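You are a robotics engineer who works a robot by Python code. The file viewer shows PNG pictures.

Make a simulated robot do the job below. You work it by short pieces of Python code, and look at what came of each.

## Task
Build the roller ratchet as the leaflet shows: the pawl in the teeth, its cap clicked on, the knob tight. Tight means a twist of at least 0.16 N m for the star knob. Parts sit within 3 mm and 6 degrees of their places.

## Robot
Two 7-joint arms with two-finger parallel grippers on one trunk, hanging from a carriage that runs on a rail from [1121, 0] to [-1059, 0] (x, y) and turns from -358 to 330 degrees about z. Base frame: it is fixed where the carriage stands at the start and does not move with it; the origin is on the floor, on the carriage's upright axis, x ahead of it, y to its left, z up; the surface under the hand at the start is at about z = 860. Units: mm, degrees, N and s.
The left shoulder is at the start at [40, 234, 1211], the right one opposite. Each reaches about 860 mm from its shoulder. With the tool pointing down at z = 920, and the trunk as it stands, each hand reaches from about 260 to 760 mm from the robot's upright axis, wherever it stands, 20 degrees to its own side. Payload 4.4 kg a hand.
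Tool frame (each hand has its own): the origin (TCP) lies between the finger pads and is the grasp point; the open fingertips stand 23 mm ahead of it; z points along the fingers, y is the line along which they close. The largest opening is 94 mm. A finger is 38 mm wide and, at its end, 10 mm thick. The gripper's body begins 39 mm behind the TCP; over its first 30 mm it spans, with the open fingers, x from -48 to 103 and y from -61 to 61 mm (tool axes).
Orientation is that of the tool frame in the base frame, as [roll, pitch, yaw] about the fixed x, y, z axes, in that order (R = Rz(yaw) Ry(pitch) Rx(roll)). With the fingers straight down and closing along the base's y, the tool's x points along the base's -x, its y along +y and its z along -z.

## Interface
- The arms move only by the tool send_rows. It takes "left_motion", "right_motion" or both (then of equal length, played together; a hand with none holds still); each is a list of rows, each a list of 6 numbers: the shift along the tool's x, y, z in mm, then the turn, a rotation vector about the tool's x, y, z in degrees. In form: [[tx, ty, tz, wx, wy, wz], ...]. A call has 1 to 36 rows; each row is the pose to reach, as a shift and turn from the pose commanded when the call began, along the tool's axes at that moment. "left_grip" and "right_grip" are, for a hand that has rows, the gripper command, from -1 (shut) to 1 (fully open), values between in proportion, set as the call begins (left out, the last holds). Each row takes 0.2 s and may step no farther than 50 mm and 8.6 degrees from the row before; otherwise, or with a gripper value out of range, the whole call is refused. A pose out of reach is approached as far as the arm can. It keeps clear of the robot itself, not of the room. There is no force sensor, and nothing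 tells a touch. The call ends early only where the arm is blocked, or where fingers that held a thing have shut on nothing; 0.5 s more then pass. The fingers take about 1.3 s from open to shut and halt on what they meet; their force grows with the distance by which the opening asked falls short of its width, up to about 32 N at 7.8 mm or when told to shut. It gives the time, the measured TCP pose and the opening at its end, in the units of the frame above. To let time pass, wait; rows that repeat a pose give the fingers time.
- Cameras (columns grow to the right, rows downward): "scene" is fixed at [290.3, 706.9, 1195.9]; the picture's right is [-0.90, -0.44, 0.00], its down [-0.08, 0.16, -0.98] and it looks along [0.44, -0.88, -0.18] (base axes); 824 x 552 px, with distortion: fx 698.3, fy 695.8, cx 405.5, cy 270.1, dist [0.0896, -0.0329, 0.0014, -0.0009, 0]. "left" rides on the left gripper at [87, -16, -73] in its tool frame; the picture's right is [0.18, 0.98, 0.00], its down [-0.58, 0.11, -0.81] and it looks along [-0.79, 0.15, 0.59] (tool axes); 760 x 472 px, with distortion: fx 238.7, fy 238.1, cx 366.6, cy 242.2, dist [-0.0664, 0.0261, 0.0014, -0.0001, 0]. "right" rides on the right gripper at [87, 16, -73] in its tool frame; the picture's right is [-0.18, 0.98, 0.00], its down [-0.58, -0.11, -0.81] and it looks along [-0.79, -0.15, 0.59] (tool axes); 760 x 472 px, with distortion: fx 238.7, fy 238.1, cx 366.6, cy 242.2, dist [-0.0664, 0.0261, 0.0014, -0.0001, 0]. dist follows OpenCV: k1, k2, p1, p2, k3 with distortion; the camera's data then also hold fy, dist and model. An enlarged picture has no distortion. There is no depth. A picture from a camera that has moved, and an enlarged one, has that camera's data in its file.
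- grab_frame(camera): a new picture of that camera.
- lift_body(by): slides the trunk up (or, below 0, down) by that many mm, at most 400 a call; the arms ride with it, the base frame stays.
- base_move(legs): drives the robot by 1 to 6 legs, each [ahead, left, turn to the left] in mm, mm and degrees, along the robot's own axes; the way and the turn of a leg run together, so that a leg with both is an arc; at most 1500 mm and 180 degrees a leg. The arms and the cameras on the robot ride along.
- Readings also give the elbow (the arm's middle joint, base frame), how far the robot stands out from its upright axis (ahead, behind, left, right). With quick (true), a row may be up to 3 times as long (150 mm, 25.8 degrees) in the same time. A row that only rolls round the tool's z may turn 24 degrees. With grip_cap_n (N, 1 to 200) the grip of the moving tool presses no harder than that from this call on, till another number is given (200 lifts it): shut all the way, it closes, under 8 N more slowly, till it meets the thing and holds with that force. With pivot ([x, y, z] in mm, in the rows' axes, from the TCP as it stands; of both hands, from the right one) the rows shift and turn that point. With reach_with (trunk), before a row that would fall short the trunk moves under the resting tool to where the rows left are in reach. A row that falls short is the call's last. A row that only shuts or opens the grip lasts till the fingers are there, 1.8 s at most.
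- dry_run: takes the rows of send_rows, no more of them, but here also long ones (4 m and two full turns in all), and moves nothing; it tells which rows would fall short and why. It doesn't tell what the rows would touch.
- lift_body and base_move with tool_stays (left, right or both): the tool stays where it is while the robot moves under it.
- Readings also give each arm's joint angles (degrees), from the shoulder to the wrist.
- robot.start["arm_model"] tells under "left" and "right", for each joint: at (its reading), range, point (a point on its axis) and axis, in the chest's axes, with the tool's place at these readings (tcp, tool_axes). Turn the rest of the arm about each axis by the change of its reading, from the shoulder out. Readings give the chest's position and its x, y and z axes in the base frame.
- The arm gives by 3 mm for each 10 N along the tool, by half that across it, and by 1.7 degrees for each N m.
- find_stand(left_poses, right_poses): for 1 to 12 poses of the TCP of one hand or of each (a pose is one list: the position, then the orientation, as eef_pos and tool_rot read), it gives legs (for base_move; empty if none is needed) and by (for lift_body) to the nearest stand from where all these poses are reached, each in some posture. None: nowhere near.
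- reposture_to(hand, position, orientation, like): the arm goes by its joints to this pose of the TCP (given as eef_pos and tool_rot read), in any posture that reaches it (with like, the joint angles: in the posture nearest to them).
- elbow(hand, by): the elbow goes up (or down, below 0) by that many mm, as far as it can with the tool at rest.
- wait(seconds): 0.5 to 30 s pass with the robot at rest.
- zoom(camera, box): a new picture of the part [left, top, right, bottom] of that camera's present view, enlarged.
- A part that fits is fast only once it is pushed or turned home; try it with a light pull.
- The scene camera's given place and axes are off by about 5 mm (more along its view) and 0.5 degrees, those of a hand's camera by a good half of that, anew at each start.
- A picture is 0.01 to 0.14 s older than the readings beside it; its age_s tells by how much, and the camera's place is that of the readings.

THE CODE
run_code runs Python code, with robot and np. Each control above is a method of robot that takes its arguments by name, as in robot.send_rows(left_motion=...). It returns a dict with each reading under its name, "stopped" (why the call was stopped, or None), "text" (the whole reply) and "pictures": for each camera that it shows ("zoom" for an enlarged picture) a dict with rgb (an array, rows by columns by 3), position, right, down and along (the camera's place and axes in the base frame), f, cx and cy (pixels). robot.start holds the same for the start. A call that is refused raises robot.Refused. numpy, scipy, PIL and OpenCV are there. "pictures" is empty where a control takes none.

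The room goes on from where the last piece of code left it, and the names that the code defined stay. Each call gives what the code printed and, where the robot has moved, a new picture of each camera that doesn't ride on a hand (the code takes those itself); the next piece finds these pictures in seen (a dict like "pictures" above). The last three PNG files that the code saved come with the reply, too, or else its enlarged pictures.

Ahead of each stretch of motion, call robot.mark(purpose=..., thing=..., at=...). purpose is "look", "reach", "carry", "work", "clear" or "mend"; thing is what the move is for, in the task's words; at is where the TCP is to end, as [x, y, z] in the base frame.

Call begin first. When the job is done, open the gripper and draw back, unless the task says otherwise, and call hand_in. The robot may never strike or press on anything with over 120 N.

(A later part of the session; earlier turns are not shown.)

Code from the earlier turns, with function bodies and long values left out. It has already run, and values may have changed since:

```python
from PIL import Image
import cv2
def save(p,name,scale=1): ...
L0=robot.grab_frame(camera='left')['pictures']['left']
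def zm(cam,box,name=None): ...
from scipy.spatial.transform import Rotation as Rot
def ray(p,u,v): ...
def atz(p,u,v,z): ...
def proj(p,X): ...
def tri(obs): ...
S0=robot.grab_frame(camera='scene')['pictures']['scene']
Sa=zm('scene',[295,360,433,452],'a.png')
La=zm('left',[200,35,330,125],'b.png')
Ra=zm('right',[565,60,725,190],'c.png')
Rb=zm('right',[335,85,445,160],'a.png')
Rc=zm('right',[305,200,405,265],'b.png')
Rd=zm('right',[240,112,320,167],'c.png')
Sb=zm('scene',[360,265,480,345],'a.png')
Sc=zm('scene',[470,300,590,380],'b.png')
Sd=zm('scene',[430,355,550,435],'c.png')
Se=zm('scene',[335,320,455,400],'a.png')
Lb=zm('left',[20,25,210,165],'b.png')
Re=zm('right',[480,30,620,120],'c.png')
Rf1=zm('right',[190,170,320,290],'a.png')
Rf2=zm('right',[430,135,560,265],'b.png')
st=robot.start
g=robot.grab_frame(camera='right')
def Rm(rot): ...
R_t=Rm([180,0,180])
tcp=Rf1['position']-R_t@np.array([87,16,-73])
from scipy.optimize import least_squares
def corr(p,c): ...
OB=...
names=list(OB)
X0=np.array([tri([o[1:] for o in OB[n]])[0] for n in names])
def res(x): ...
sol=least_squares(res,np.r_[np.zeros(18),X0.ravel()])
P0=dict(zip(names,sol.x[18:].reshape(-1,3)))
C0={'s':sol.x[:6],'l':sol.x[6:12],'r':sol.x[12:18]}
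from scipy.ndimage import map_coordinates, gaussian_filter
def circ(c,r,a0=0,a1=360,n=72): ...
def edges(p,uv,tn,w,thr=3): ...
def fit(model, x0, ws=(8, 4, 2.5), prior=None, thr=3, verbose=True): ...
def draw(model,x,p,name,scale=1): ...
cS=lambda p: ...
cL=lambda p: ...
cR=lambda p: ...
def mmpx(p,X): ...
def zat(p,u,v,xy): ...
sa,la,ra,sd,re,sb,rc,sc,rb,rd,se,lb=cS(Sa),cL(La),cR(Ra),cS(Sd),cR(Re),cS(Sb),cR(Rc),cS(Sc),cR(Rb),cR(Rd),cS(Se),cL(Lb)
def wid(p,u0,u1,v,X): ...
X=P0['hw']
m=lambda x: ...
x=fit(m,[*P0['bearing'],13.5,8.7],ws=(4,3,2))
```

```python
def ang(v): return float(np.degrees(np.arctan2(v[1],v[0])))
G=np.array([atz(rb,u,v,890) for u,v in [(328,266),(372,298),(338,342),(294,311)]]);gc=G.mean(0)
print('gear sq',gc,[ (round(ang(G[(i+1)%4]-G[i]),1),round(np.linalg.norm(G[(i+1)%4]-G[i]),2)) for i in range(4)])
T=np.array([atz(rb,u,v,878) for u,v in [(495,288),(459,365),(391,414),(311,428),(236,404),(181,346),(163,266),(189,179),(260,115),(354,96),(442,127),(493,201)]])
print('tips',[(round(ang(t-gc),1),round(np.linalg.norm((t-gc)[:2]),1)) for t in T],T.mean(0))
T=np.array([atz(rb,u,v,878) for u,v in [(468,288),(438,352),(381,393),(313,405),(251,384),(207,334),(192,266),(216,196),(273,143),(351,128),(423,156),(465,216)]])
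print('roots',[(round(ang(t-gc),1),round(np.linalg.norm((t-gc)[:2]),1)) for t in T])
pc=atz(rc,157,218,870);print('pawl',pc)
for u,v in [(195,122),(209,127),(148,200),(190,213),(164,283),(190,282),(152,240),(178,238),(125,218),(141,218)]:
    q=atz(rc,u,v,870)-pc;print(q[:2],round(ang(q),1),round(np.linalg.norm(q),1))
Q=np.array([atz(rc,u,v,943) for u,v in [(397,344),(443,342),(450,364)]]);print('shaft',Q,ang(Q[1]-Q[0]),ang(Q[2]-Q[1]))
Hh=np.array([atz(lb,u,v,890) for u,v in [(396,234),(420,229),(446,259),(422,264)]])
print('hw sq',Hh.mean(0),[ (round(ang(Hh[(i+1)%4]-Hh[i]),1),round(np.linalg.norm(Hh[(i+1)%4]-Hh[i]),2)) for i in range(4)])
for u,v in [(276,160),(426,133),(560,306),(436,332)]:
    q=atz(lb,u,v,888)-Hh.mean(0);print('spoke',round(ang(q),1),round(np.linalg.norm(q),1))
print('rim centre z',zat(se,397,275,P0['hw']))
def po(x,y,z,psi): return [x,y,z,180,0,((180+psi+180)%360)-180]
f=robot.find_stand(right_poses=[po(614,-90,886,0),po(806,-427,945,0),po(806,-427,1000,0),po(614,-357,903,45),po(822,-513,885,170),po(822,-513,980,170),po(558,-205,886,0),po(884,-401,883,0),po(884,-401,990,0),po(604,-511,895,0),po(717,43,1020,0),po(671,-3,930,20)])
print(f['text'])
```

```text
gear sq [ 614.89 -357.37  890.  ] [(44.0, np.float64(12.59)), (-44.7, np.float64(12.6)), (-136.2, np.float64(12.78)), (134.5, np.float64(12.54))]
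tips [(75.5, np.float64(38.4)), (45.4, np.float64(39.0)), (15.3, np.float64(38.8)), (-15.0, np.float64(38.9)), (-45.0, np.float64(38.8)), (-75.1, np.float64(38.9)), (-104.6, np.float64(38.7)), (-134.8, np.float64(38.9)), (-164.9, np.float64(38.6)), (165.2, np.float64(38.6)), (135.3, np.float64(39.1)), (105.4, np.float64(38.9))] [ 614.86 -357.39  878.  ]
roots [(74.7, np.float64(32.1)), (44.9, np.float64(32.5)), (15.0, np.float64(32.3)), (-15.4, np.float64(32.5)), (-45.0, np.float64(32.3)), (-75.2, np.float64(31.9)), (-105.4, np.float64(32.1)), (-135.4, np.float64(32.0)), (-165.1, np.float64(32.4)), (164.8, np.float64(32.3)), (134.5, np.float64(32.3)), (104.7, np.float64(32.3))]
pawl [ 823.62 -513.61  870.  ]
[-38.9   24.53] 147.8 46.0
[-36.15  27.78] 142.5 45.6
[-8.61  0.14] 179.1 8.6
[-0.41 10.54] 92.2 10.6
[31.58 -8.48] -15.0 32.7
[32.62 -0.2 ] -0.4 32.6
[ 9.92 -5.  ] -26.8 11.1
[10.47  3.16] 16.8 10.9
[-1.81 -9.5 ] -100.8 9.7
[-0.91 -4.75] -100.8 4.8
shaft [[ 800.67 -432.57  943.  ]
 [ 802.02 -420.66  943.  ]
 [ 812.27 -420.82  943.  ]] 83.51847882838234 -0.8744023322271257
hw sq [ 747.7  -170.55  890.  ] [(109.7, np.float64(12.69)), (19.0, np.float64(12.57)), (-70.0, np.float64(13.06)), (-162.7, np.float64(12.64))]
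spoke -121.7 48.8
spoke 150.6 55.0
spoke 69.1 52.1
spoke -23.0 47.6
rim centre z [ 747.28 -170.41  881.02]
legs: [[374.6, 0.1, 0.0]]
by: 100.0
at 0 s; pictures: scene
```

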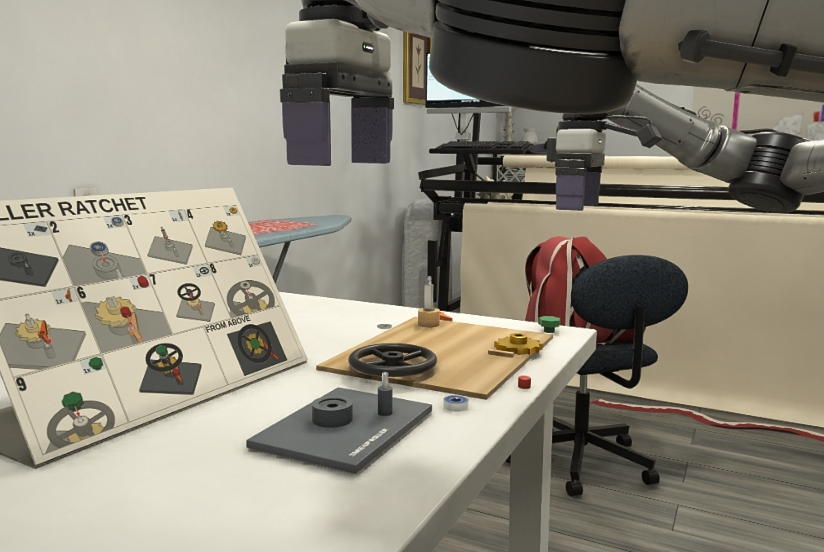

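```python
AM=robot.start['arm_model']
def fk(h,q):
    m=AM[h];T=np.eye(4);pts=[]
    for i in range(7):
        a=np.array(m['axis'][i]);a=a/np.linalg.norm(a);p=np.array(m['point'][i])
        pts.append((T@np.r_[p,1])[:3])
        Rr=Rot.from_rotvec(a*np.radians(q[i]-m['at'][i])).as_matrix();Ti=np.eye(4);Ti[:3,:3]=Rr;Ti[:3,3]=p-Rr@p;T=T@Ti
    return (T@np.r_[m['tcp'],1])[:3],T[:3,:3]@np.array(m['tool_axes']).T,np.array(pts)
def Rpsi(psi): return Rot.from_euler('z',psi,degrees=True).as_matrix()@Rm([180,0,180])
def ik(h,p,Rr,q0):
    lo,hi=np.array(AM[h]['range']).T
    def r(q):
        a,b,_=fk(h,q);return np.r_[a-p,np.degrees(Rot.from_matrix(b@Rr.T).as_rotvec())*5,0.005*(q-q0)]
    s=least_squares(r,np.clip(q0,lo+.1,hi-.1),bounds=(lo,hi));return s.x,np.linalg.norm(s.fun[:6])
PS=[(614,-90,886,0),(717,43,915,0),(806,-427,945,0),(806,-427,1000,0),(614,-357,903,45),(822,-513,885,80),(822,-513,885,150),(822,-513,980,150),(671,-3,930,20),(558,-205,886,0),(884,-401,883,0),(884,-401,990,0),(604,-511,895,0),(717,43,1020,0)]
for bx in (270,310):
    q=np.array(AM['right']['at']);print(bx)
    for x,y,z,psi in PS:
        q,e=ik('right',np.array([x-bx,y,z-1211.]),Rpsi(psi),q);print((x,y,z,psi),q.round(0),round(e,1),(fk('right',q)[2][3]+[bx,0,1211]).round(0))
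    q,e=ik('left',np.array([623-bx,169,-11.]),Rpsi(0),np.array(AM['left']['at']));print('left',q,e,fk('left',q)[2][3]+[bx,0,1211])
for sub in ([0,1,2,3,4,8,9,10,11,12,13],[6,7]):
    print(robot.find_stand(right_poses=[po(*PS[i]) for i in sub])['text'])
```

```text
270
(614, -90, 886, 0) [  42.   30.  -67.  126.   53. -108.   82.] 0.0 [ 543. -398.  966.]
(717, 43, 915, 0) [  53.    8.  -67.   97.   54. -108.   76.] 0.0 [ 617. -257.  995.]
(806, -427, 945, 0) [ 52.  57. -51.  90.  70. -95.  25.] 0.0 [ 498. -535. 1088.]
(806, -427, 1000, 0) [  56.   58.  -49.   92.   73. -101.   26.] 0.0 [ 504. -539. 1107.]
(614, -357, 903, 45) [ 38.  76. -60. 129.  68. -81.   7.] 0.0 [ 394. -591. 1128.]
(822, -513, 885, 80) [ 55.  58. -60.  71.  73. -83. -70.] 0.0 [ 500. -538. 1095.]
(822, -513, 885, 150) [  57.   59.  -64.   71.   75.  -82. -140.] 0.0 [ 501. -539. 1103.]
(822, -513, 980, 150) [  64.   62.  -62.   77.   77.  -92. -138.] 0.0 [ 497. -552. 1137.]
(671, -3, 930, 20) [  47.   14.  -63.  112.   54. -115.   60.] 0.0 [ 593. -297.  971.]
(558, -205, 886, 0) [  27.   50.  -55.  141.   51. -104.   73.] 0.0 [ 442. -504.  986.]
(884, -401, 883, 0) [ 54.  41. -49.  66.  60. -92.  15.] 0.0 [ 563. -461. 1050.]
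(884, -401, 990, 0) [  61.   44.  -47.   73.   63. -103.   18.] 0.0 [ 572. -476. 1091.]
(604, -511, 895, 0) [ 42.  92. -70. 115.  79. -64.  26.] 0.0 [ 330. -610. 1205.]
(717, 43, 1020, 0) [  76.   11.  -78.  101.   78. -101.   88.] 0.0 [ 673. -276. 1124.]
left [103.02  46.15 -75.18 130.32 -67.02 102.04 -92.18] 0.0005377445695140696 [ 582.26  483.48 1282.14]
310
(614, -90, 886, 0) [  38.   31.  -69.  132.   50. -110.   86.] 0.0 [ 568. -399.  953.]
(717, 43, 915, 0) [  50.    8.  -68.  105.   53. -111.   81.] 0.0 [ 644. -260.  979.]
(806, -427, 945, 0) [ 47.  62. -49.  98.  72. -94.  28.] 0.0 [ 506. -555. 1093.]
(806, -427, 1000, 0) [  52.   63.  -47.  100.   75. -100.   29.] 0.0 [ 511. -559. 1111.]
(614, -357, 903, 45) [ 33.  81. -60. 136.  65. -78.  10.] 0.0 [ 411. -600. 1147.]
(822, -513, 885, 80) [ 49.  64. -58.  81.  74. -82. -66.] 0.0 [ 503. -560. 1101.]
(822, -513, 885, 150) [  52.   65.  -62.   81.   76.  -81. -136.] 0.0 [ 504. -561. 1108.]
(822, -513, 980, 150) [  59.   68.  -59.   87.   79.  -91. -134.] 0.0 [ 500. -571. 1140.]
(671, -3, 930, 20) [  47.   15.  -67.  119.   56. -115.   67.] 0.0 [ 630. -304.  970.]
(558, -205, 886, 0) [   9.   42.  -40.  144.   43. -115.   65.] 12.6 [ 420. -471.  927.]
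(884, -401, 883, 0) [  42.   41.  -33.   78.   52. -100.   16.] 0.0 [ 566. -466. 1009.]
(884, -401, 990, 0) [  49.   43.  -31.   84.   56. -112.   19.] 0.0 [ 584. -478. 1046.]
(604, -511, 895, 0) [ 32.  98. -66. 120.  78. -58.  28.] 0.0 [ 349. -609. 1237.]
(717, 43, 1020, 0) [  73.   11.  -77.  109.   77. -104.   94.] 0.0 [ 710. -276. 1111.]
left [105.8   47.22 -75.14 136.87 -63.01  99.55 -86.64] 0.0005979083113650408 [ 613.91  488.73 1294.01]
legs: [[374.6, 0.1, 0.0]]
by: 100.0
legs: [[299.6, 0.1, 0.0]]
by: -100.0
at 0 s; pictures: scene
```

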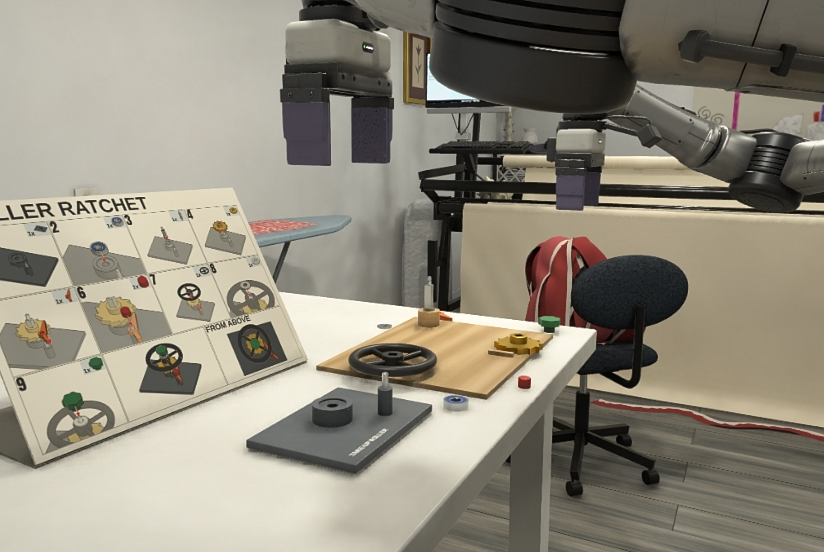

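```python
robot.mark(purpose='reach',thing='bearing',at=[817,-364,1224])
r1=robot.lift_body(by=100);print(r1['text'])
r2=robot.base_move(legs=[[285,0,0]],tool_stays='left');print(r2['text'])
R1=robot.grab_frame(camera='right')['pictures']['right'];save(R1,'a.png')
L1=robot.grab_frame(camera='left')['pictures']['left'];save(L1,'b.png')
print(R1['position'],L1['position'])
```

```text
clock: 1.8
left_eef_pos: [623.2, 169.0, 1299.2]
left_tool_rot: [179.9, 0.0, -180.0]
left_gripper_width: 94.3
left_joint angles: [97.6, 26.1, -77.6, 71.4, -88.4, 107.1, -133.8]
left_elbow: [387.1, 372.4, 1364.7]
right_eef_pos: [531.3, -363.4, 1224.1]
right_tool_rot: [180.0, 0.1, 180.0]
right_gripper_width: 94.1
right_joint angles: [71.1, 53.2, -50.3, 96.8, 80.8, -115.2, 37.6]
right_elbow: [278.2, -518.0, 1255.2]
trunk travel left (down, up): [-688.0, 82.0]
robot x, y, heading: [-0.6, -0.9, -0.1]
stands out: [678.0, 94.0, 450.0, 602.0]
chest position: [0.8, 0.1, 1312.3]
chest axes: [[1.0, 0.0, 0.0], [0.0, 1.0, 0.0], [0.0, 0.0, 1.0]]
clock: 7.9
left_eef_pos: [617.7, 168.5, 1300.2]
left_tool_rot: [179.9, 0.0, -180.0]
left_gripper_width: 94.3
left_joint angles: [98.9, 45.6, -69.6, 132.9, -66.6, 104.7, -88.5]
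left_elbow: [599.3, 481.6, 1366.8]
right_eef_pos: [811.3, -364.1, 1224.0]
right_tool_rot: [180.0, 0.1, 180.0]
right_gripper_width: 94.1
right_joint angles: [71.1, 53.2, -50.3, 96.7, 80.8, -115.2, 37.6]
right_elbow: [557.7, -520.8, 1255.1]
trunk travel left (down, up): [-689.0, 81.0]
robot x, y, heading: [275.6, -2.6, -0.2]
stands out: [586.0, 94.0, 557.0, 602.0]
chest position: [279.9, -1.1, 1312.3]
chest axes: [[1.0, 0.0, -0.0001], [0.0, 1.0, 0.0], [0.0001, 0.0, 1.0]]
[ 723.2 -346.2 1298.2] [ 532.3  152.4 1372.4]
at 8 s; pictures: scene, a.png, b.png
```

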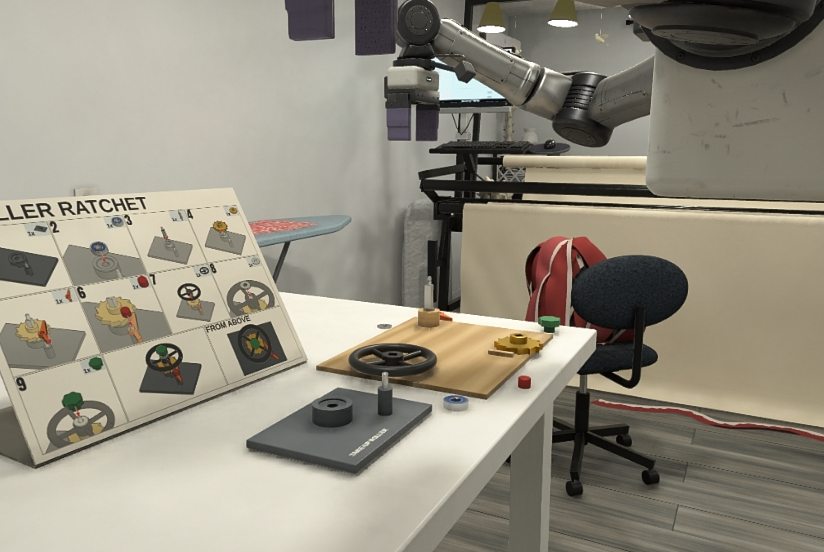

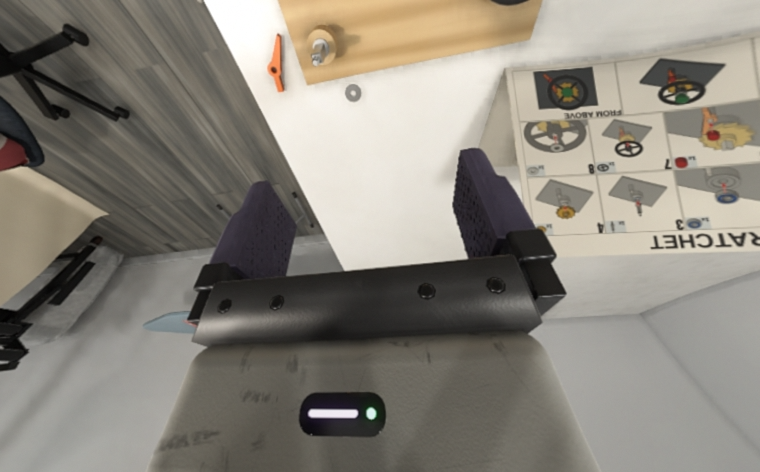

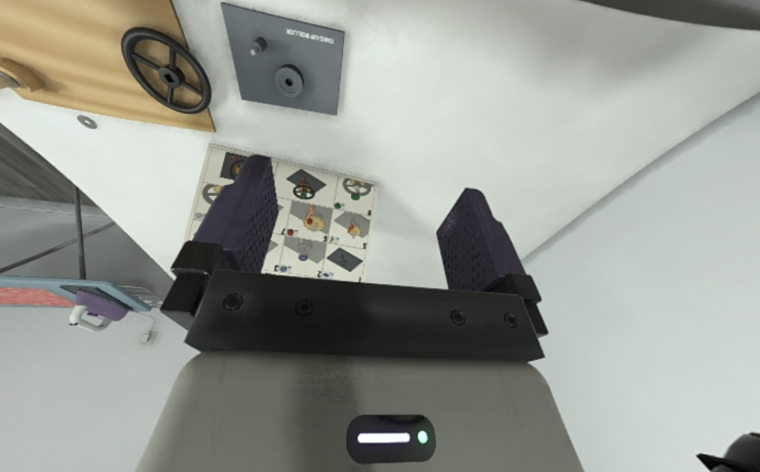

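```python
R1a=zm('right',[250,20,380,105],'a.png')
R1b=zm('right',[510,55,630,125],'b.png')
L1a=zm('left',[210,0,360,125],'c.png')
```

```text
at 8 s; pictures: a.png, b.png, c.png
```

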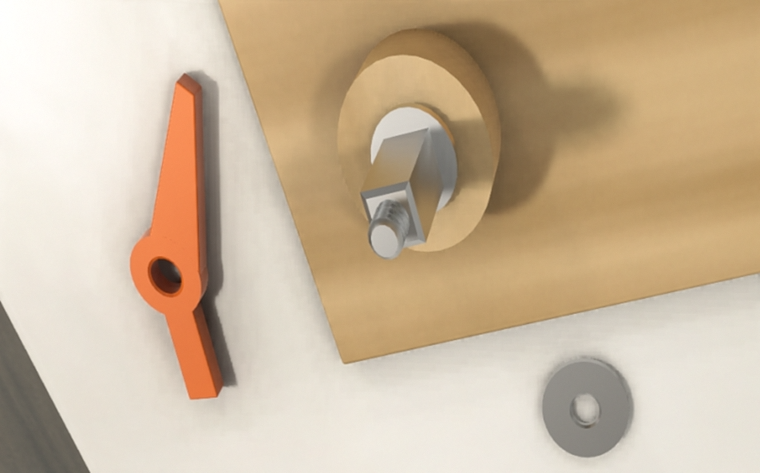

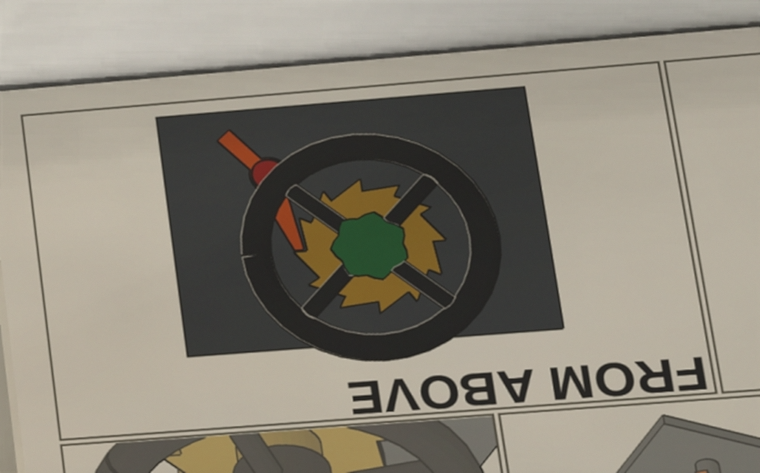

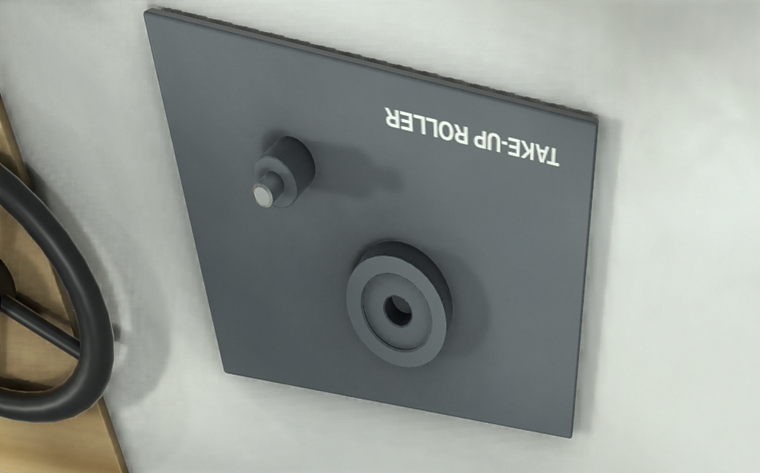

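```python
def ortho(p,c,z,half,s=8,name=None,grid=10):
    # top view: +x up, +y left
    n=int(2*half*s);j,i=np.meshgrid(np.arange(n),np.arange(n))
    X=np.stack([c[0]+half-i/s,c[1]+half-j/s,np.full(i.shape,z,float)],-1).reshape(-1,3)
    uv=proj(p,X).reshape(n,n,2).astype(np.float32)
    im=cv2.remap(p['rgb'],uv[...,0],uv[...,1],cv2.INTER_CUBIC)
    if grid:
        for a in np.arange(-(half//grid)*grid,half,grid):
            for b in np.arange(-(half//grid)*grid,half,grid):
                cv2.circle(im,(int((half+a)*s),int((half+b)*s)),2 if a==b==0 else 1,(0,255,255),-1)
    if name: Image.fromarray(im).save(name)
    return im
l1=cL(L1a)
PC=np.array([atz(l1,u,v,872) for u,v in [(144,12),(599,121),(572,438),(224,373)]]);print(PC)
src=np.float32([(156,117),(525,86),(564,328),(188,357)])
s=5;cx,cy=717.3,42.9
dst=np.float32([[(cy+90-y)*s,(cx+90-x)*s] for x,y in [(631.3,-57.1),(631.3,142.9),(771.3,142.9),(771.3,-57.1)]])
im=cv2.warpPerspective(R1b['rgb'],cv2.getPerspectiveTransform(src,dst),(900,900),flags=cv2.INTER_CUBIC)
Image.fromarray(np.clip(im*1.6,0,255).astype(np.uint8)).save('a.png')
r1a=cR(R1a)
print(atz(r1a,165,276,870),atz(r1a,587,409,863),atz(r1a,384,239,959))
ortho(r1a,atz(r1a,165,276,870),870,50,8,'b.png')
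Q=np.array([atz(r1a,u,v,943) for u,v in [(361,194),(410,181),(426,240)]]);print('shaft',Q,ang(Q[1]-Q[0]),ang(Q[2]-Q[1]))
Q=np.array([atz(r1a,u,v,900) for u,v in [(384,138),(428,128)]]);print(ang(Q[1]-Q[0]))
```

```text
[[631.47 -53.59 872.  ]
 [631.05 135.55 872.  ]
 [771.29 134.92 872.  ]
 [770.99 -54.89 872.  ]]
[ 825.17 -510.48  870.  ] [ 884.95 -397.06  863.  ] [ 806.99 -423.49  959.  ]
shaft [[ 801.69 -429.35  943.  ]
 [ 801.48 -417.25  943.  ]
 [ 812.89 -417.32  943.  ]] 90.96421134206611 -0.33220436198050457
89.16090067910211
at 8 s; pictures: a.png, b.png
```

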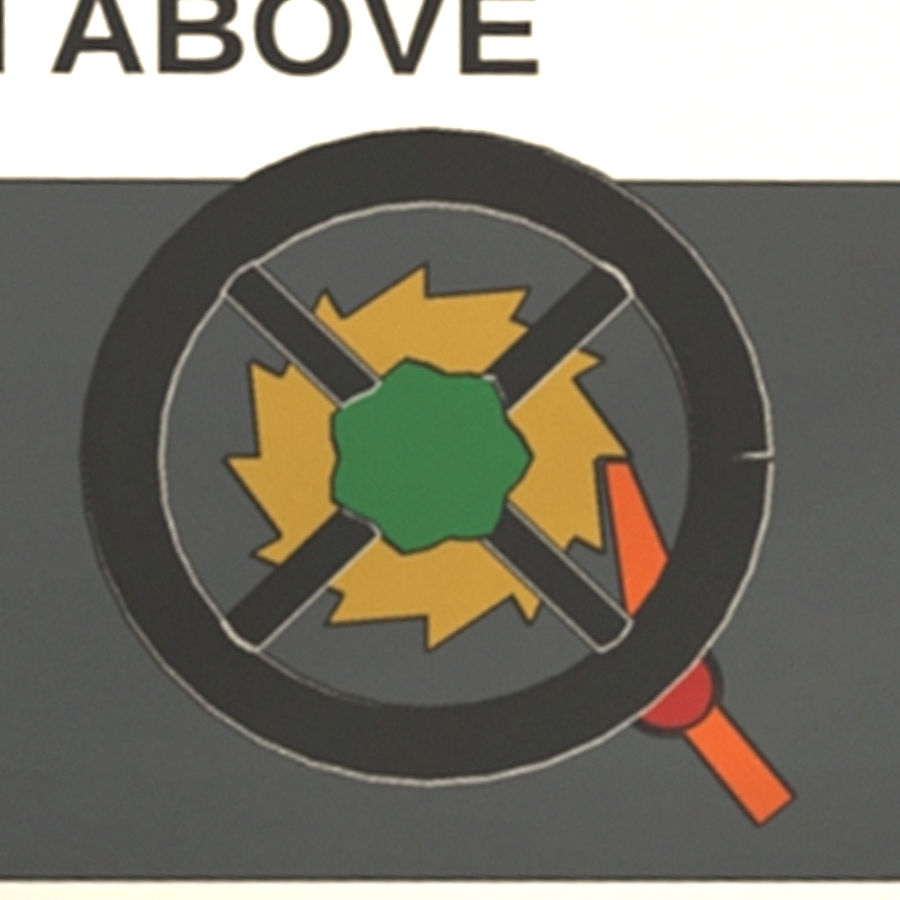

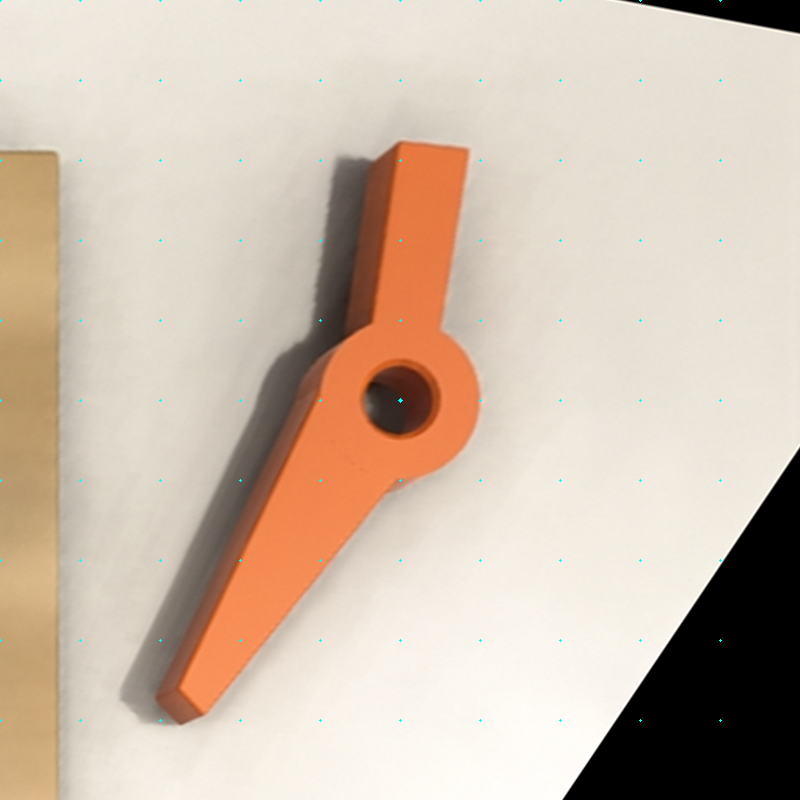

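```python
CP={'right':[np.array([811.3,-363.9,1224.0]),0.0],'left':[np.array([617.9,168.6,1299.9]),0.0]}
LOG=[]
def gcmd(w): return float(np.clip(2*w/94.2-1,-1,1))
def path(h,wps,vmax=42,wmax=8.0,acc=14,vend=None,blend=40):
    P=np.array([np.r_[CP[h][0],CP[h][1]]]+[list(w) for w in wps],float)
    pts=[P[0]]
    for i in range(1,len(P)-1):
        a,b=P[i-1]-P[i],P[i+1]-P[i];la_,lb_=np.linalg.norm(a[:3])+1e-6,np.linalg.norm(b[:3])+1e-6
        bl=blend[i-1] if hasattr(blend,'__len__') else blend
        A=P[i]+a*min(bl/la_,.5 if i>1 else .95);B=P[i]+b*min(bl/lb_,.5 if i<len(P)-2 else .95)
        pts+=[(1-t)**2*A+2*t*(1-t)*P[i]+t*t*B for t in np.linspace(0,1,15)]
    pts=np.array(pts+[P[-1]]);d=np.diff(pts,axis=0)
    s=np.r_[0,np.cumsum(np.maximum(np.linalg.norm(d[:,:3],axis=1),abs(d[:,3])*vmax/wmax)+1e-9)];S=s[-1]
    n=1
    while True:
        k=np.arange(n);v=np.minimum(vmax,np.minimum((k+.6)*acc,(n-k-.4)*(vend or acc)))
        if v.sum()>=S: break
        n+=1
    u=np.cumsum(v)*S/v.sum()
    return np.stack([np.interp(u,s,pts[:,j]) for j in range(4)],1)
def rows_of(h,W):
    p0,a0=CP[h];R=Rpsi(a0)
    return [[*map(float,R.T@(w[:3]-p0)),0.,0.,float(-(w[3]-a0))] for w in np.array(W,float)]
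def rep(h,r):
    rot=np.array(r[h+'_tool_rot']);e=np.degrees(Rot.from_matrix(Rm(rot)@Rpsi(CP[h][1]).T).as_rotvec())
    print('t',r['clock'],'stopped',r['stopped'],'| cmd',CP[h][0],round(CP[h][1],2),'| err',np.array(r[h+'_eef_pos'])-CP[h][0],e,'| w',r[h+'_gripper_width'],'| q',r[h+'_joint angles'],'elbow',r[h+'_elbow'],'chest z',r['chest position'][2])
def play(h,W,grip=None,**kw):
    a={h+'_motion':rows_of(h,W)}
    if grip is not None: a[h+'_grip']=gcmd(grip)
    r=robot.send_rows(**a,**kw)
    CP[h]=[np.array(W[-1][:3],float),float(W[-1][3])];LOG.append((h,CP[h][0].copy(),CP[h][1],{k:v for k,v in r.items() if k!='pictures'}))
    rep(h,r)
    if r['stopped']: print(r['text']);raise RuntimeError('stopped')
    return r
def go(wps,grip=None,h='right',kw={},**pk): return play(h,path(h,wps,**pk),grip,**kw)
def dry(wps,h='right',**pk):
    W=path(h,wps,**pk);t=robot.dry_run(**{h+'_motion':rows_of(h,W)})['text'];print(len(W),'rows:',t);return t
def grip(w,h='right',**kw): return play(h,[np.r_[CP[h][0],CP[h][1]]],w,**kw)
wp=[(614.5,-88,985,0),(614.5,-88,918,0)]
dry(wp,blend=60)
```

```text
15 rows: every row is in reach
at 8 s; pictures: scene
```

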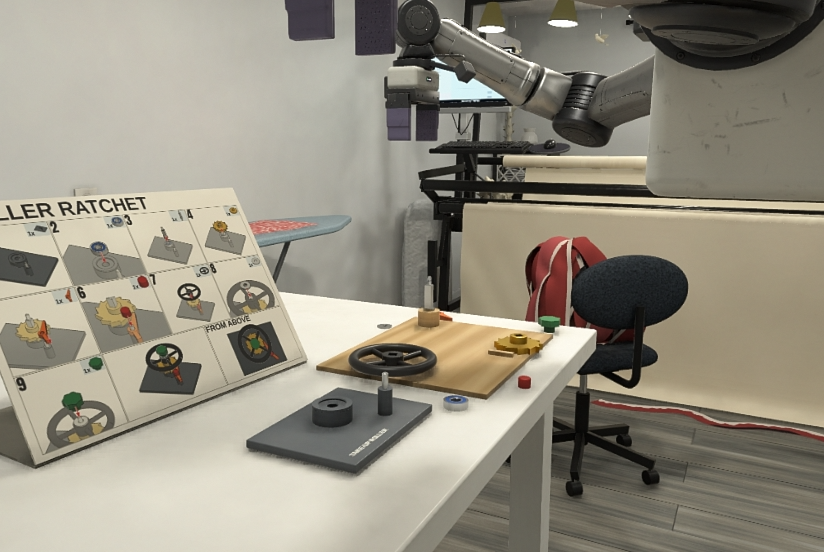

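```python
robot.mark(purpose='reach',thing='bearing',at=[614.5,-88,888])
r=go([(614.5,-88,985,-30),(614.5,-88,912,-30)],grip=43,blend=60)
def look(X,half=35,cam='right',name=None):
    f=robot.grab_frame(camera=cam)['pictures'][cam];g=cS(f) if cam=='scene' else f
    u,v=proj(g,X)[0];H,W=f['rgb'].shape[:2];hv=max(half/mmpx(g,X),H/12);hu=hv*W/H
    l=np.clip(u-hu,0,W-2*hu);t=np.clip(v-hv,0,H-2*hv)
    p=zm(cam,[max(l,0),max(t,0),min(W,l+2*hu),min(H,t+2*hv)],name);p['full']=f
    return cS(p) if cam=='scene' else p
B1=look([614.3,-89.8,870],40,name='a.png');save(B1['full'],'b.png');s1=look([614.3,-89.8,895],50,'scene','c.png')
print(B1['position'])
```

```text
t 11.3 stopped None | cmd [614.5 -88.  912. ] -30.0 | err [-1.7  1.6 -0.5] [-0.04  0.14  0.  ] | w 43.3 | q [45.9, 32.4, -84.4, 119.9, 48.9, -91.9, 114.8] elbow [561.4, -410.2, 1085.1] chest z 1313.2
[545.4 -28.9 985.2]
at 11 s; pictures: scene, a.png, b.png, c.png
```

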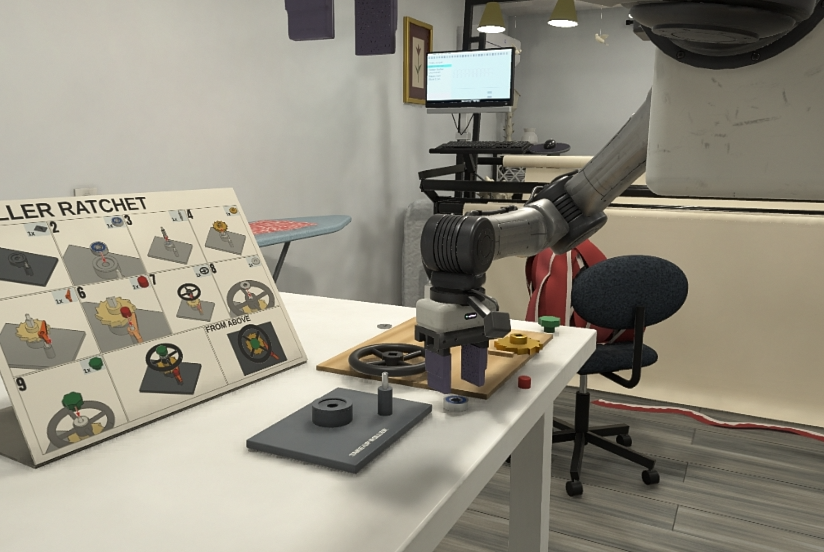

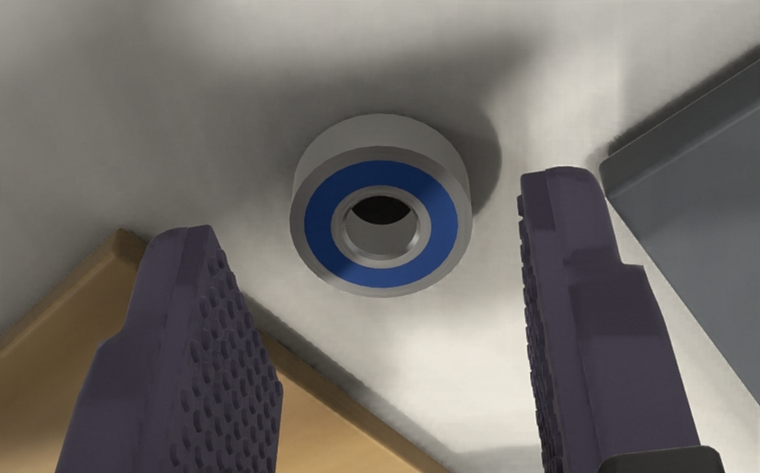

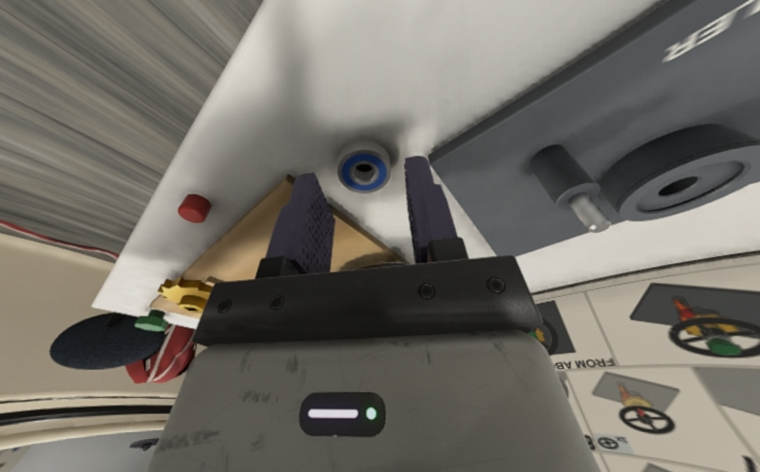

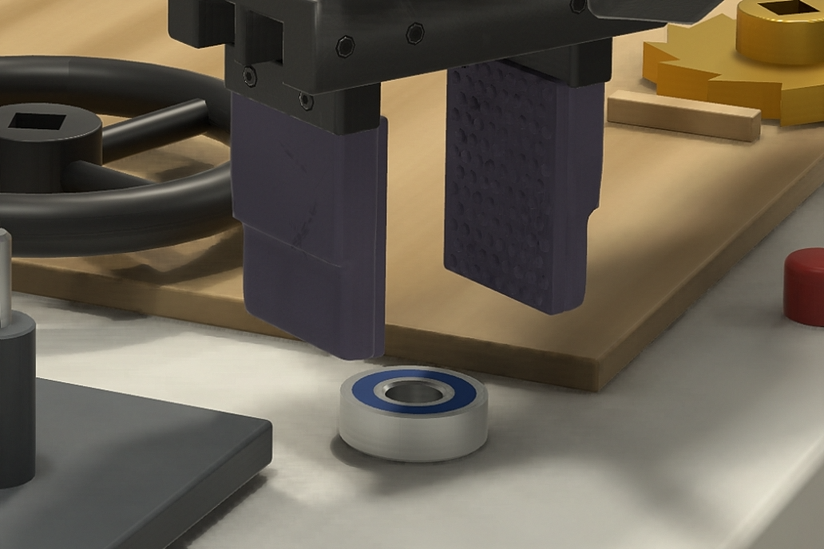

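```python
A0=np.array([[-0.1854,0.9827,0],[-0.5813,-0.1097,-0.8062],[-0.7923,-0.1495,0.5916]])
U,_,Vt=np.linalg.svd(A0);A0=U@Vt
MT=np.array([87.,16,-73,0,0,0])
def hc(p,pos=None,psi=None,mt=None,dr=None):
    mt=MT if mt is None else mt
    pos=CP['right'][0] if pos is None else np.array(pos,float);psi=CP['right'][1] if psi is None else psi
    R=Rpsi(psi)
    if dr is not None: R=Rot.from_rotvec(np.radians(dr)).as_matrix()@R
    q=dict(p);q['position']=pos+R@mt[:3];A=(R@Rot.from_rotvec(np.radians(mt[3:6])).as_matrix()@A0.T).T
    q['right'],q['down'],q['along']=A;q['tcp']=pos.copy();q['psi']=psi;return q
B1h=zm('right',[520,110,760,260],'a.png');B1c=zm('right',[120,170,300,340],'b.png')
m=lambda x:[(p,circ(x[:3],r)) for p in (hb,) for r in (13.42,x[3])]
hb=hc(B1);c=atz(hb,381,225,870);x=fit(m,[*c,8.7],ws=(5,3,2));draw(m,x,hb,'c.png');print(c)
# fingers in the scene camera
R=Rpsi(-30);print(proj(s1,[CP['right'][0]+R@np.array(v) for v in [(19,21.65,23),(19,-21.65,23),(-19,-21.65,23)]]))
```

```text
fit [614.24 -90.24 868.24   8.8 ] n 144 med 0.01
[612.72 -88.8  870.  ]
[[382.54 354.75]
 [543.73 316.3 ]
 [434.42 267.21]]
at 11 s; pictures: a.png, b.png, c.png
```

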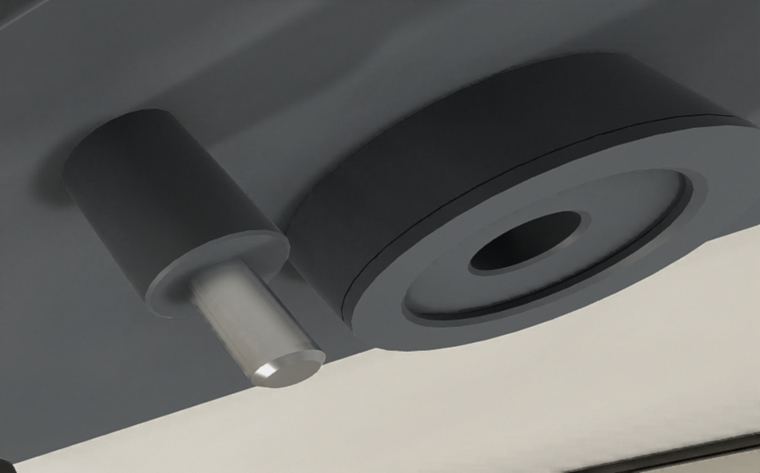

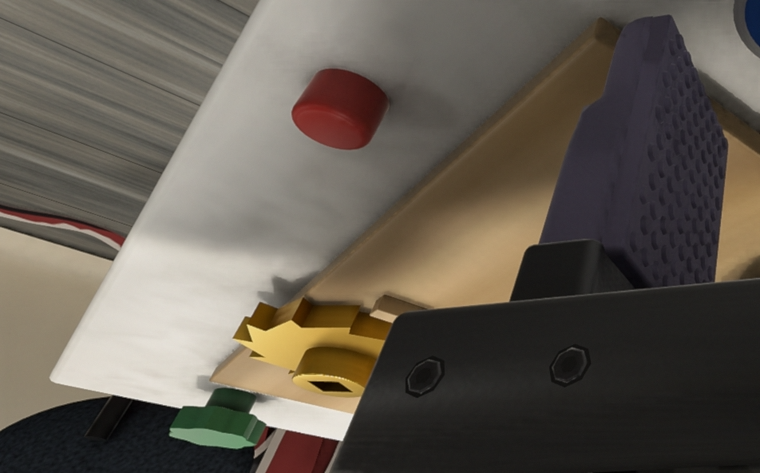

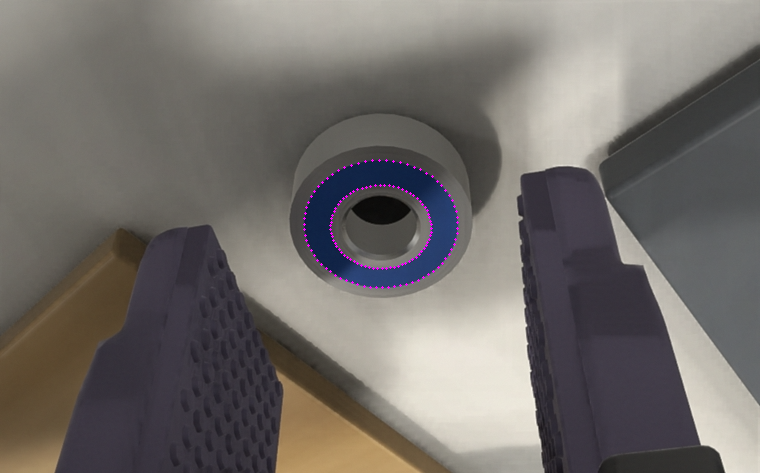

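```python
s1raw=corr(s1,np.r_[-C0['s'][:3],-C0['s'][3:]])
ub=proj(hb,x[:3])[0]
m=lambda x:[(hh,circ(x[:3],24,150,400))]
hh=hc(B1h);xh=fit(m,[717,43,892],ws=(12,6,3,2));uh=proj(hh,xh)[0];draw(m,xh,hh,'a.png')
m=lambda x:[(la,circ(x[:3],24))];xh=fit(m,[717.6,42.9,893],ws=(4,2));ul=proj(la,xh)[0]
m=lambda x:[(l1,circ(x[:3],24))];xh=fit(m,[717.3,44.5,893],ws=(6,4,2));ul1=proj(l1,xh)[0]
m=lambda x:[(sd,circ(x[:3],r)) for r in (13.42,8.8)];xh=fit(m,[614.4,-89.8,870.1],ws=(3,2));us=proj(sd,xh)[0]
m=lambda x:[(re,circ(x[:3],r)) for r in (13.42,8.8)];xh=fit(m,[614.4,-89.8,870.1],ws=(3,2));ur=proj(re,xh)[0]
OB['bearing']=[('s',Sd,*us),('r',Re,*ur),('b',B1,*ub)]
OB['htop']=[('s',Sa,222,259),('l',La,*ul),('r',Ra,452,339),('b',B1h,*uh),('l1',L1a,*ul1)]
OB['pin']=OB['pin'][:3]+[('b',B1h,294,374),('l1',L1a,262,196)]
OB['bc_near']=OB['bc_near'][:2]+[('b',B1,116,256)]
OB['bc_near2']=OB['bc_near2'][:2]+[('b',B1c,212,382)]
OB['cap']=OB['cap'][:2]+[('b',B1c,333,125)]
OB['gear']=OB['gear'][:2]+[('b',B1c,331,386)]
OB['pc_far']=OB['pc_far'][:3]+[('l1',L1a,224,373)]
OB['pawl']=OB['pawl'][:2]+[('r1',R1a,165,276)]
OB['washer']=OB['washer'][:3]+[('r1',R1a,587,409)]
OB['shaft']=OB['shaft'][:2]+[('r1',R1a,384,240)]
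OB['bc_far2']=OB['bc_far2'][:2]+[('r1',R1a,344,363)]
FO=[(Rf1,437,47,1,-1,94.2),(Rf1,549,225,-1,-1,94.2),(Rf2,251,62,1,1,94.2),(B1,209,225,1,-1,43.3),(B1,521,174,1,1,43.3),(B1,281,388,-1,-1,43.3)]
FS=[(385,357,1,1),(553,315,1,-1),(444,268,-1,-1)]
ZK={'bearing':870,'bc_near':868,'bc_near2':868,'bc_far':868,'bc_far2':868,'htop':893,'gear':890,'washer':863}
def res(x,show=False):
    cs,mt,cl,cl1=x[:6],x[6:12],x[12:18],x[18:24];pv=x[24:42].reshape(3,6);hw_,fo=x[42:44];X=x[44:].reshape(-1,3);r=[]
    def cam(c,p):
        if c=='s': return corr(p,cs)
        if c=='l': return corr(p,cl)
        if c=='l1': return corr(p,cl+cl1)
        i=['r','r1','b'].index(c);pos,psi=[([531.5,-363.8,1124.2],0),([811.3,-363.9,1224.],0),([613.5,-87,911.8],-30)][i]
        return hc(p,pos+pv[i,:3],psi,mt,pv[i,3:])
    for n,Xi in zip(names,X):
        for c,p,u,v in OB[n]:
            e=(proj(cam(c,p),Xi)[0]-[u,v]);r+=list(e/(0.6 if n=='bearing' else 1.5))
            if show and abs(e).max()>2.5: print(n,c,e)
        if n in ZK: r.append((Xi[2]-ZK[n])/.25)
    for p,u,v,sx,sy,w in FO:
        e=proj(hc(p,[0,0,0],0,mt),Rpsi(0)@np.array([sx*hw_,sy*(w/2+fo),23]))[0]-[u,v];r+=list(e/2)
        if show: print('fing',e)
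    for u,v,sx,sy in FS:
        Rr=Rot.from_rotvec(np.radians(pv[2,3:])).as_matrix()@Rpsi(-30)
        e=proj(corr(s1raw,cs),np.array([613.5,-87,911.8])+pv[2,:3]+Rr@np.array([sx*hw_,sy*(43.3/2+fo),23]))[0]-[u,v];r+=list(e/2)
        if show: print('fs',e)
    r+=list(cs[:3]/4)+list(cs[3:]/.35)+list((mt[:3]-[87,16,-73])/2)+list(mt[3:]/.2)+list(cl[:3]/2)+list(cl[3:]/.2)+list(cl1[:3]/1)+list(cl1[3:]/.1)
    r+=list(pv[:,:3].ravel()/1.)+list(pv[:,3:].ravel()/.1)+[(hw_-19)/.7,fo/.5]
    return np.array(r)
x0=np.r_[C0['s'],MT,C0['l'],np.zeros(24),19,0,np.array([P0[n] for n in names]).ravel()]
sol=least_squares(res,x0,loss='soft_l1');res(sol.x,True);print(sol.x[:42].reshape(7,6),sol.x[42:44],sol.cost)
P1=dict(zip(names,sol.x[44:].reshape(-1,3)))
for n in names: print(n,P1[n])
```

```text
fit [717.68  42.29 891.15] n 67 med 0.03
fit [716.79  43.37 894.84] n 72 med 0.01
fit [716.48  44.84 893.42] n 72 med 0.01
fit [614.12 -90.3  869.88] n 144 med 0.07
fit [614.66 -89.58 869.82] n 144 med 0.01
pin r [3.95 1.13]
pc_near r [0.41 2.98]
bc_near b [-3.18 -1.18]
pawl s [-3.49 -0.05]
fing [-2.45 -0.38]
fing [ 0.48 -2.88]
fing [-0.21 -0.25]
fing [ 0.26 -0.47]
fing [-0.83  0.16]
fing [1.41 1.92]
fs [-1.69 -1.21]
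fs [-1.69  0.36]
fs [ 0.46 -0.39]
[[  0.6    4.53  -1.13  -0.04   0.23   0.13]
 [ 86.99  16.98 -75.24  -0.04   0.05  -0.03]
 [ -1.3   -0.19  -1.91   0.05   0.2   -0.09]
 [  0.23  -0.88   0.23  -0.06  -0.02  -0.01]
 [  0.26   0.19   0.44   0.03  -0.02   0.01]
 [ -0.25  -0.02   0.06  -0.01   0.01  -0.05]
 [  0.24  -0.33   0.08  -0.01   0.03   0.05]] [18.52  0.96] 26.2883707159864
pin [671.21  -1.52 923.42]
htop [717.39  44.29 892.95]
hhole [717.31  44.17 890.1 ]
pc_far [771.49 -54.97 871.72]
pc_near [633.1  -55.45 871.19]
bearing [614.19 -88.64 870.09]
cap [ 558.11 -203.7   872.97]
bc_near [ 587.55 -131.05  867.98]
bc_near2 [ 587.12 -469.41  867.93]
bc_far2 [ 855.96 -470.06  867.97]
bc_far [ 856.14 -130.52  868.02]
washer [ 884.49 -399.42  863.1 ]
shaft [ 806.44 -425.36  958.93]
gear [ 614.54 -356.    889.96]
knob [ 604.64 -510.21  884.  ]
pawl [ 823.86 -512.42  870.11]
hw [ 747.19 -168.36  890.25]
at 11 s; pictures: a.png
```

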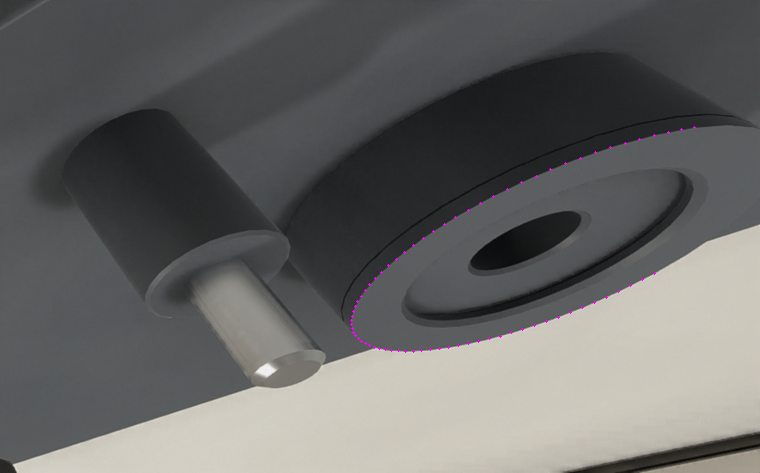

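```python
C0['s']=sol.x[:6].copy();MT=sol.x[6:12].copy();C0['l']=sol.x[12:18]+sol.x[18:24]
r=go([(615.0,-89.3,887.5,-30)],acc=8)
r=grip(0)
B2=hc(look([614.3,-88.6,870],30));s2=look([614.3,-88.6,875],40,'scene','b.png')
mb=lambda p:(lambda x:[(p,circ(x[:3],r)) for r in (13.42,8.8)])
x=fit(mb(B2),[615,-89.3,870],ws=(12,6,3,2));draw(mb(B2),x,B2,'a.png');inb=x-CP['right'][0];print('in hand',inb)
```

```text
t 12.4 stopped None | cmd [615.  -89.3 887.5] -30.0 | err [-0.9  0.5  0.6] [-0.04  0.14  0.  ] | w 43.3 | q [44.3, 32.4, -85.3, 117.0, 46.8, -89.2, 113.2] elbow [552.4, -408.3, 1075.7] chest z 1313.2
t 13.2 stopped None | cmd [615.  -89.3 887.5] -30.0 | err [-1.   0.3  0.5] [-0.04  0.14  0.  ] | w 30.5 | q [44.3, 32.4, -85.3, 117.0, 46.8, -89.2, 113.2] elbow [554.9, -410.2, 1074.8] chest z 1313.2
fit [613.86 -88.51 869.39] n 144 med 0.01
in hand [ -1.14   0.79 -18.11]
at 13 s; pictures: scene, b.png, a.png
```

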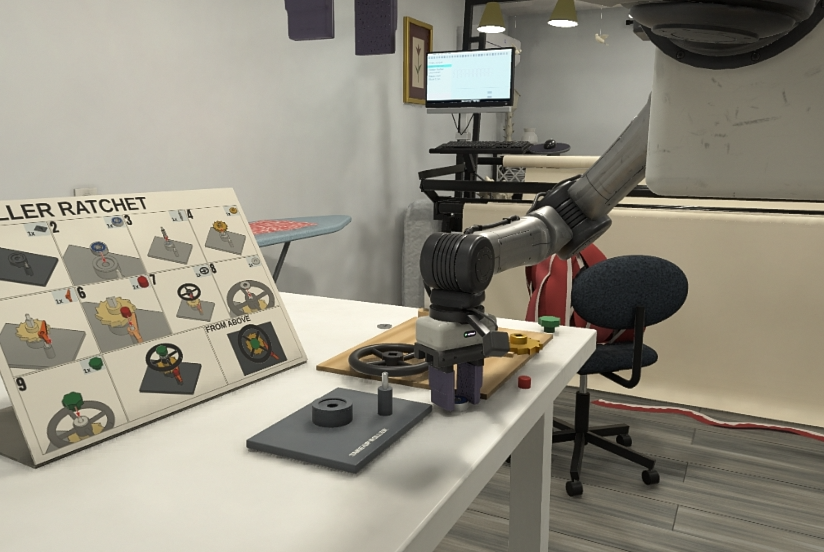

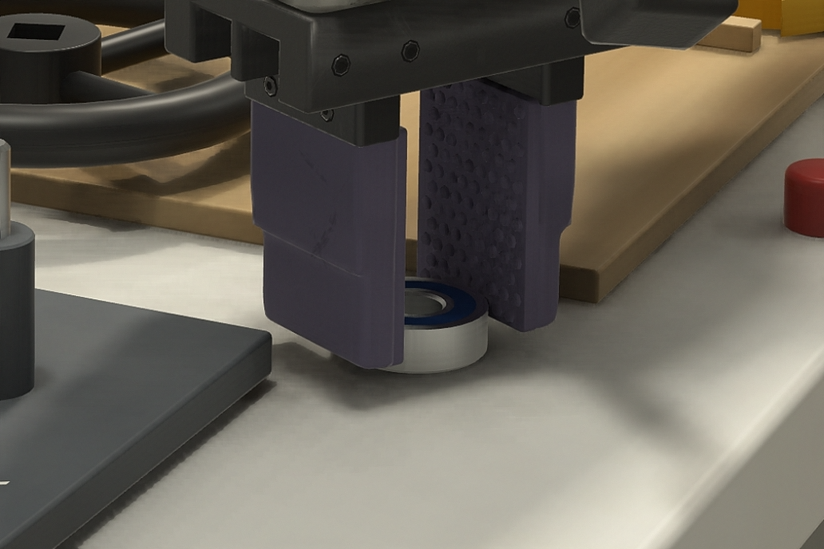

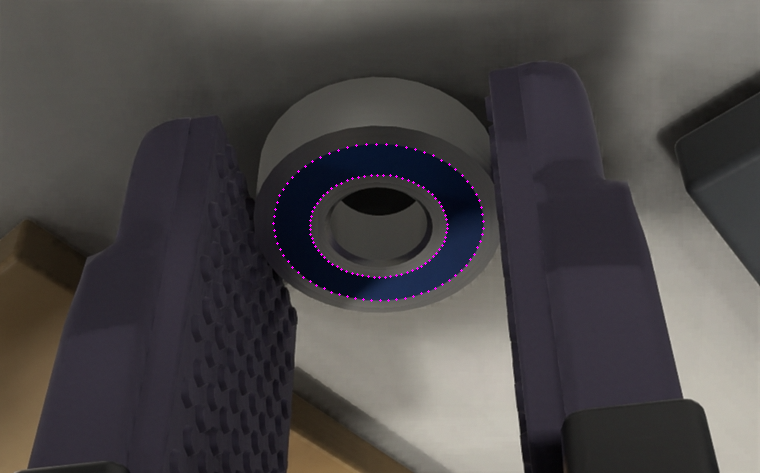

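```python
robot.mark(purpose='carry',thing='bearing',at=[718.5,43.5,918])
r=go([(615,-89.3,975,-30),(718.6,43.4,975,-30),(718.6,43.4,926,-30)],blend=[55,35])
B3=hc(look([717.4,44.3,897],32));s3=look([717.4,44.3,897],40,'scene','b.png')
x=fit(mb(B3),CP['right'][0]+inb,ws=(12,6,3,2));print('in hand',x-CP['right'][0])
mh=lambda x:[(B3,circ(x[:3],24,70,240))]
xh=fit(mh,[717.4,44.3,893],ws=(14,6,3,2));draw(lambda _:mb(B3)(x)+mh(xh),x,B3,'a.png');print('diff',xh-x)
```

```text
t 15.6 stopped None | cmd [718.6  43.4 926. ] -30.0 | err [2.2 1.4 0.9] [0.05 0.09 0.  ] | w 30.9 | q [54.3, 10.0, -81.5, 91.2, 55.0, -91.8, 107.8] elbow [625.6, -270.0, 1097.0] chest z 1313.1
fit [717.48  44.25 907.9 ] n 144 med 0.0
in hand [ -1.12   0.85 -18.1 ]
fit [716.27  44.14 891.08] n 35 med 0.17
diff [ -1.22  -0.11 -16.82]
at 16 s; pictures: scene, b.png, a.png
```

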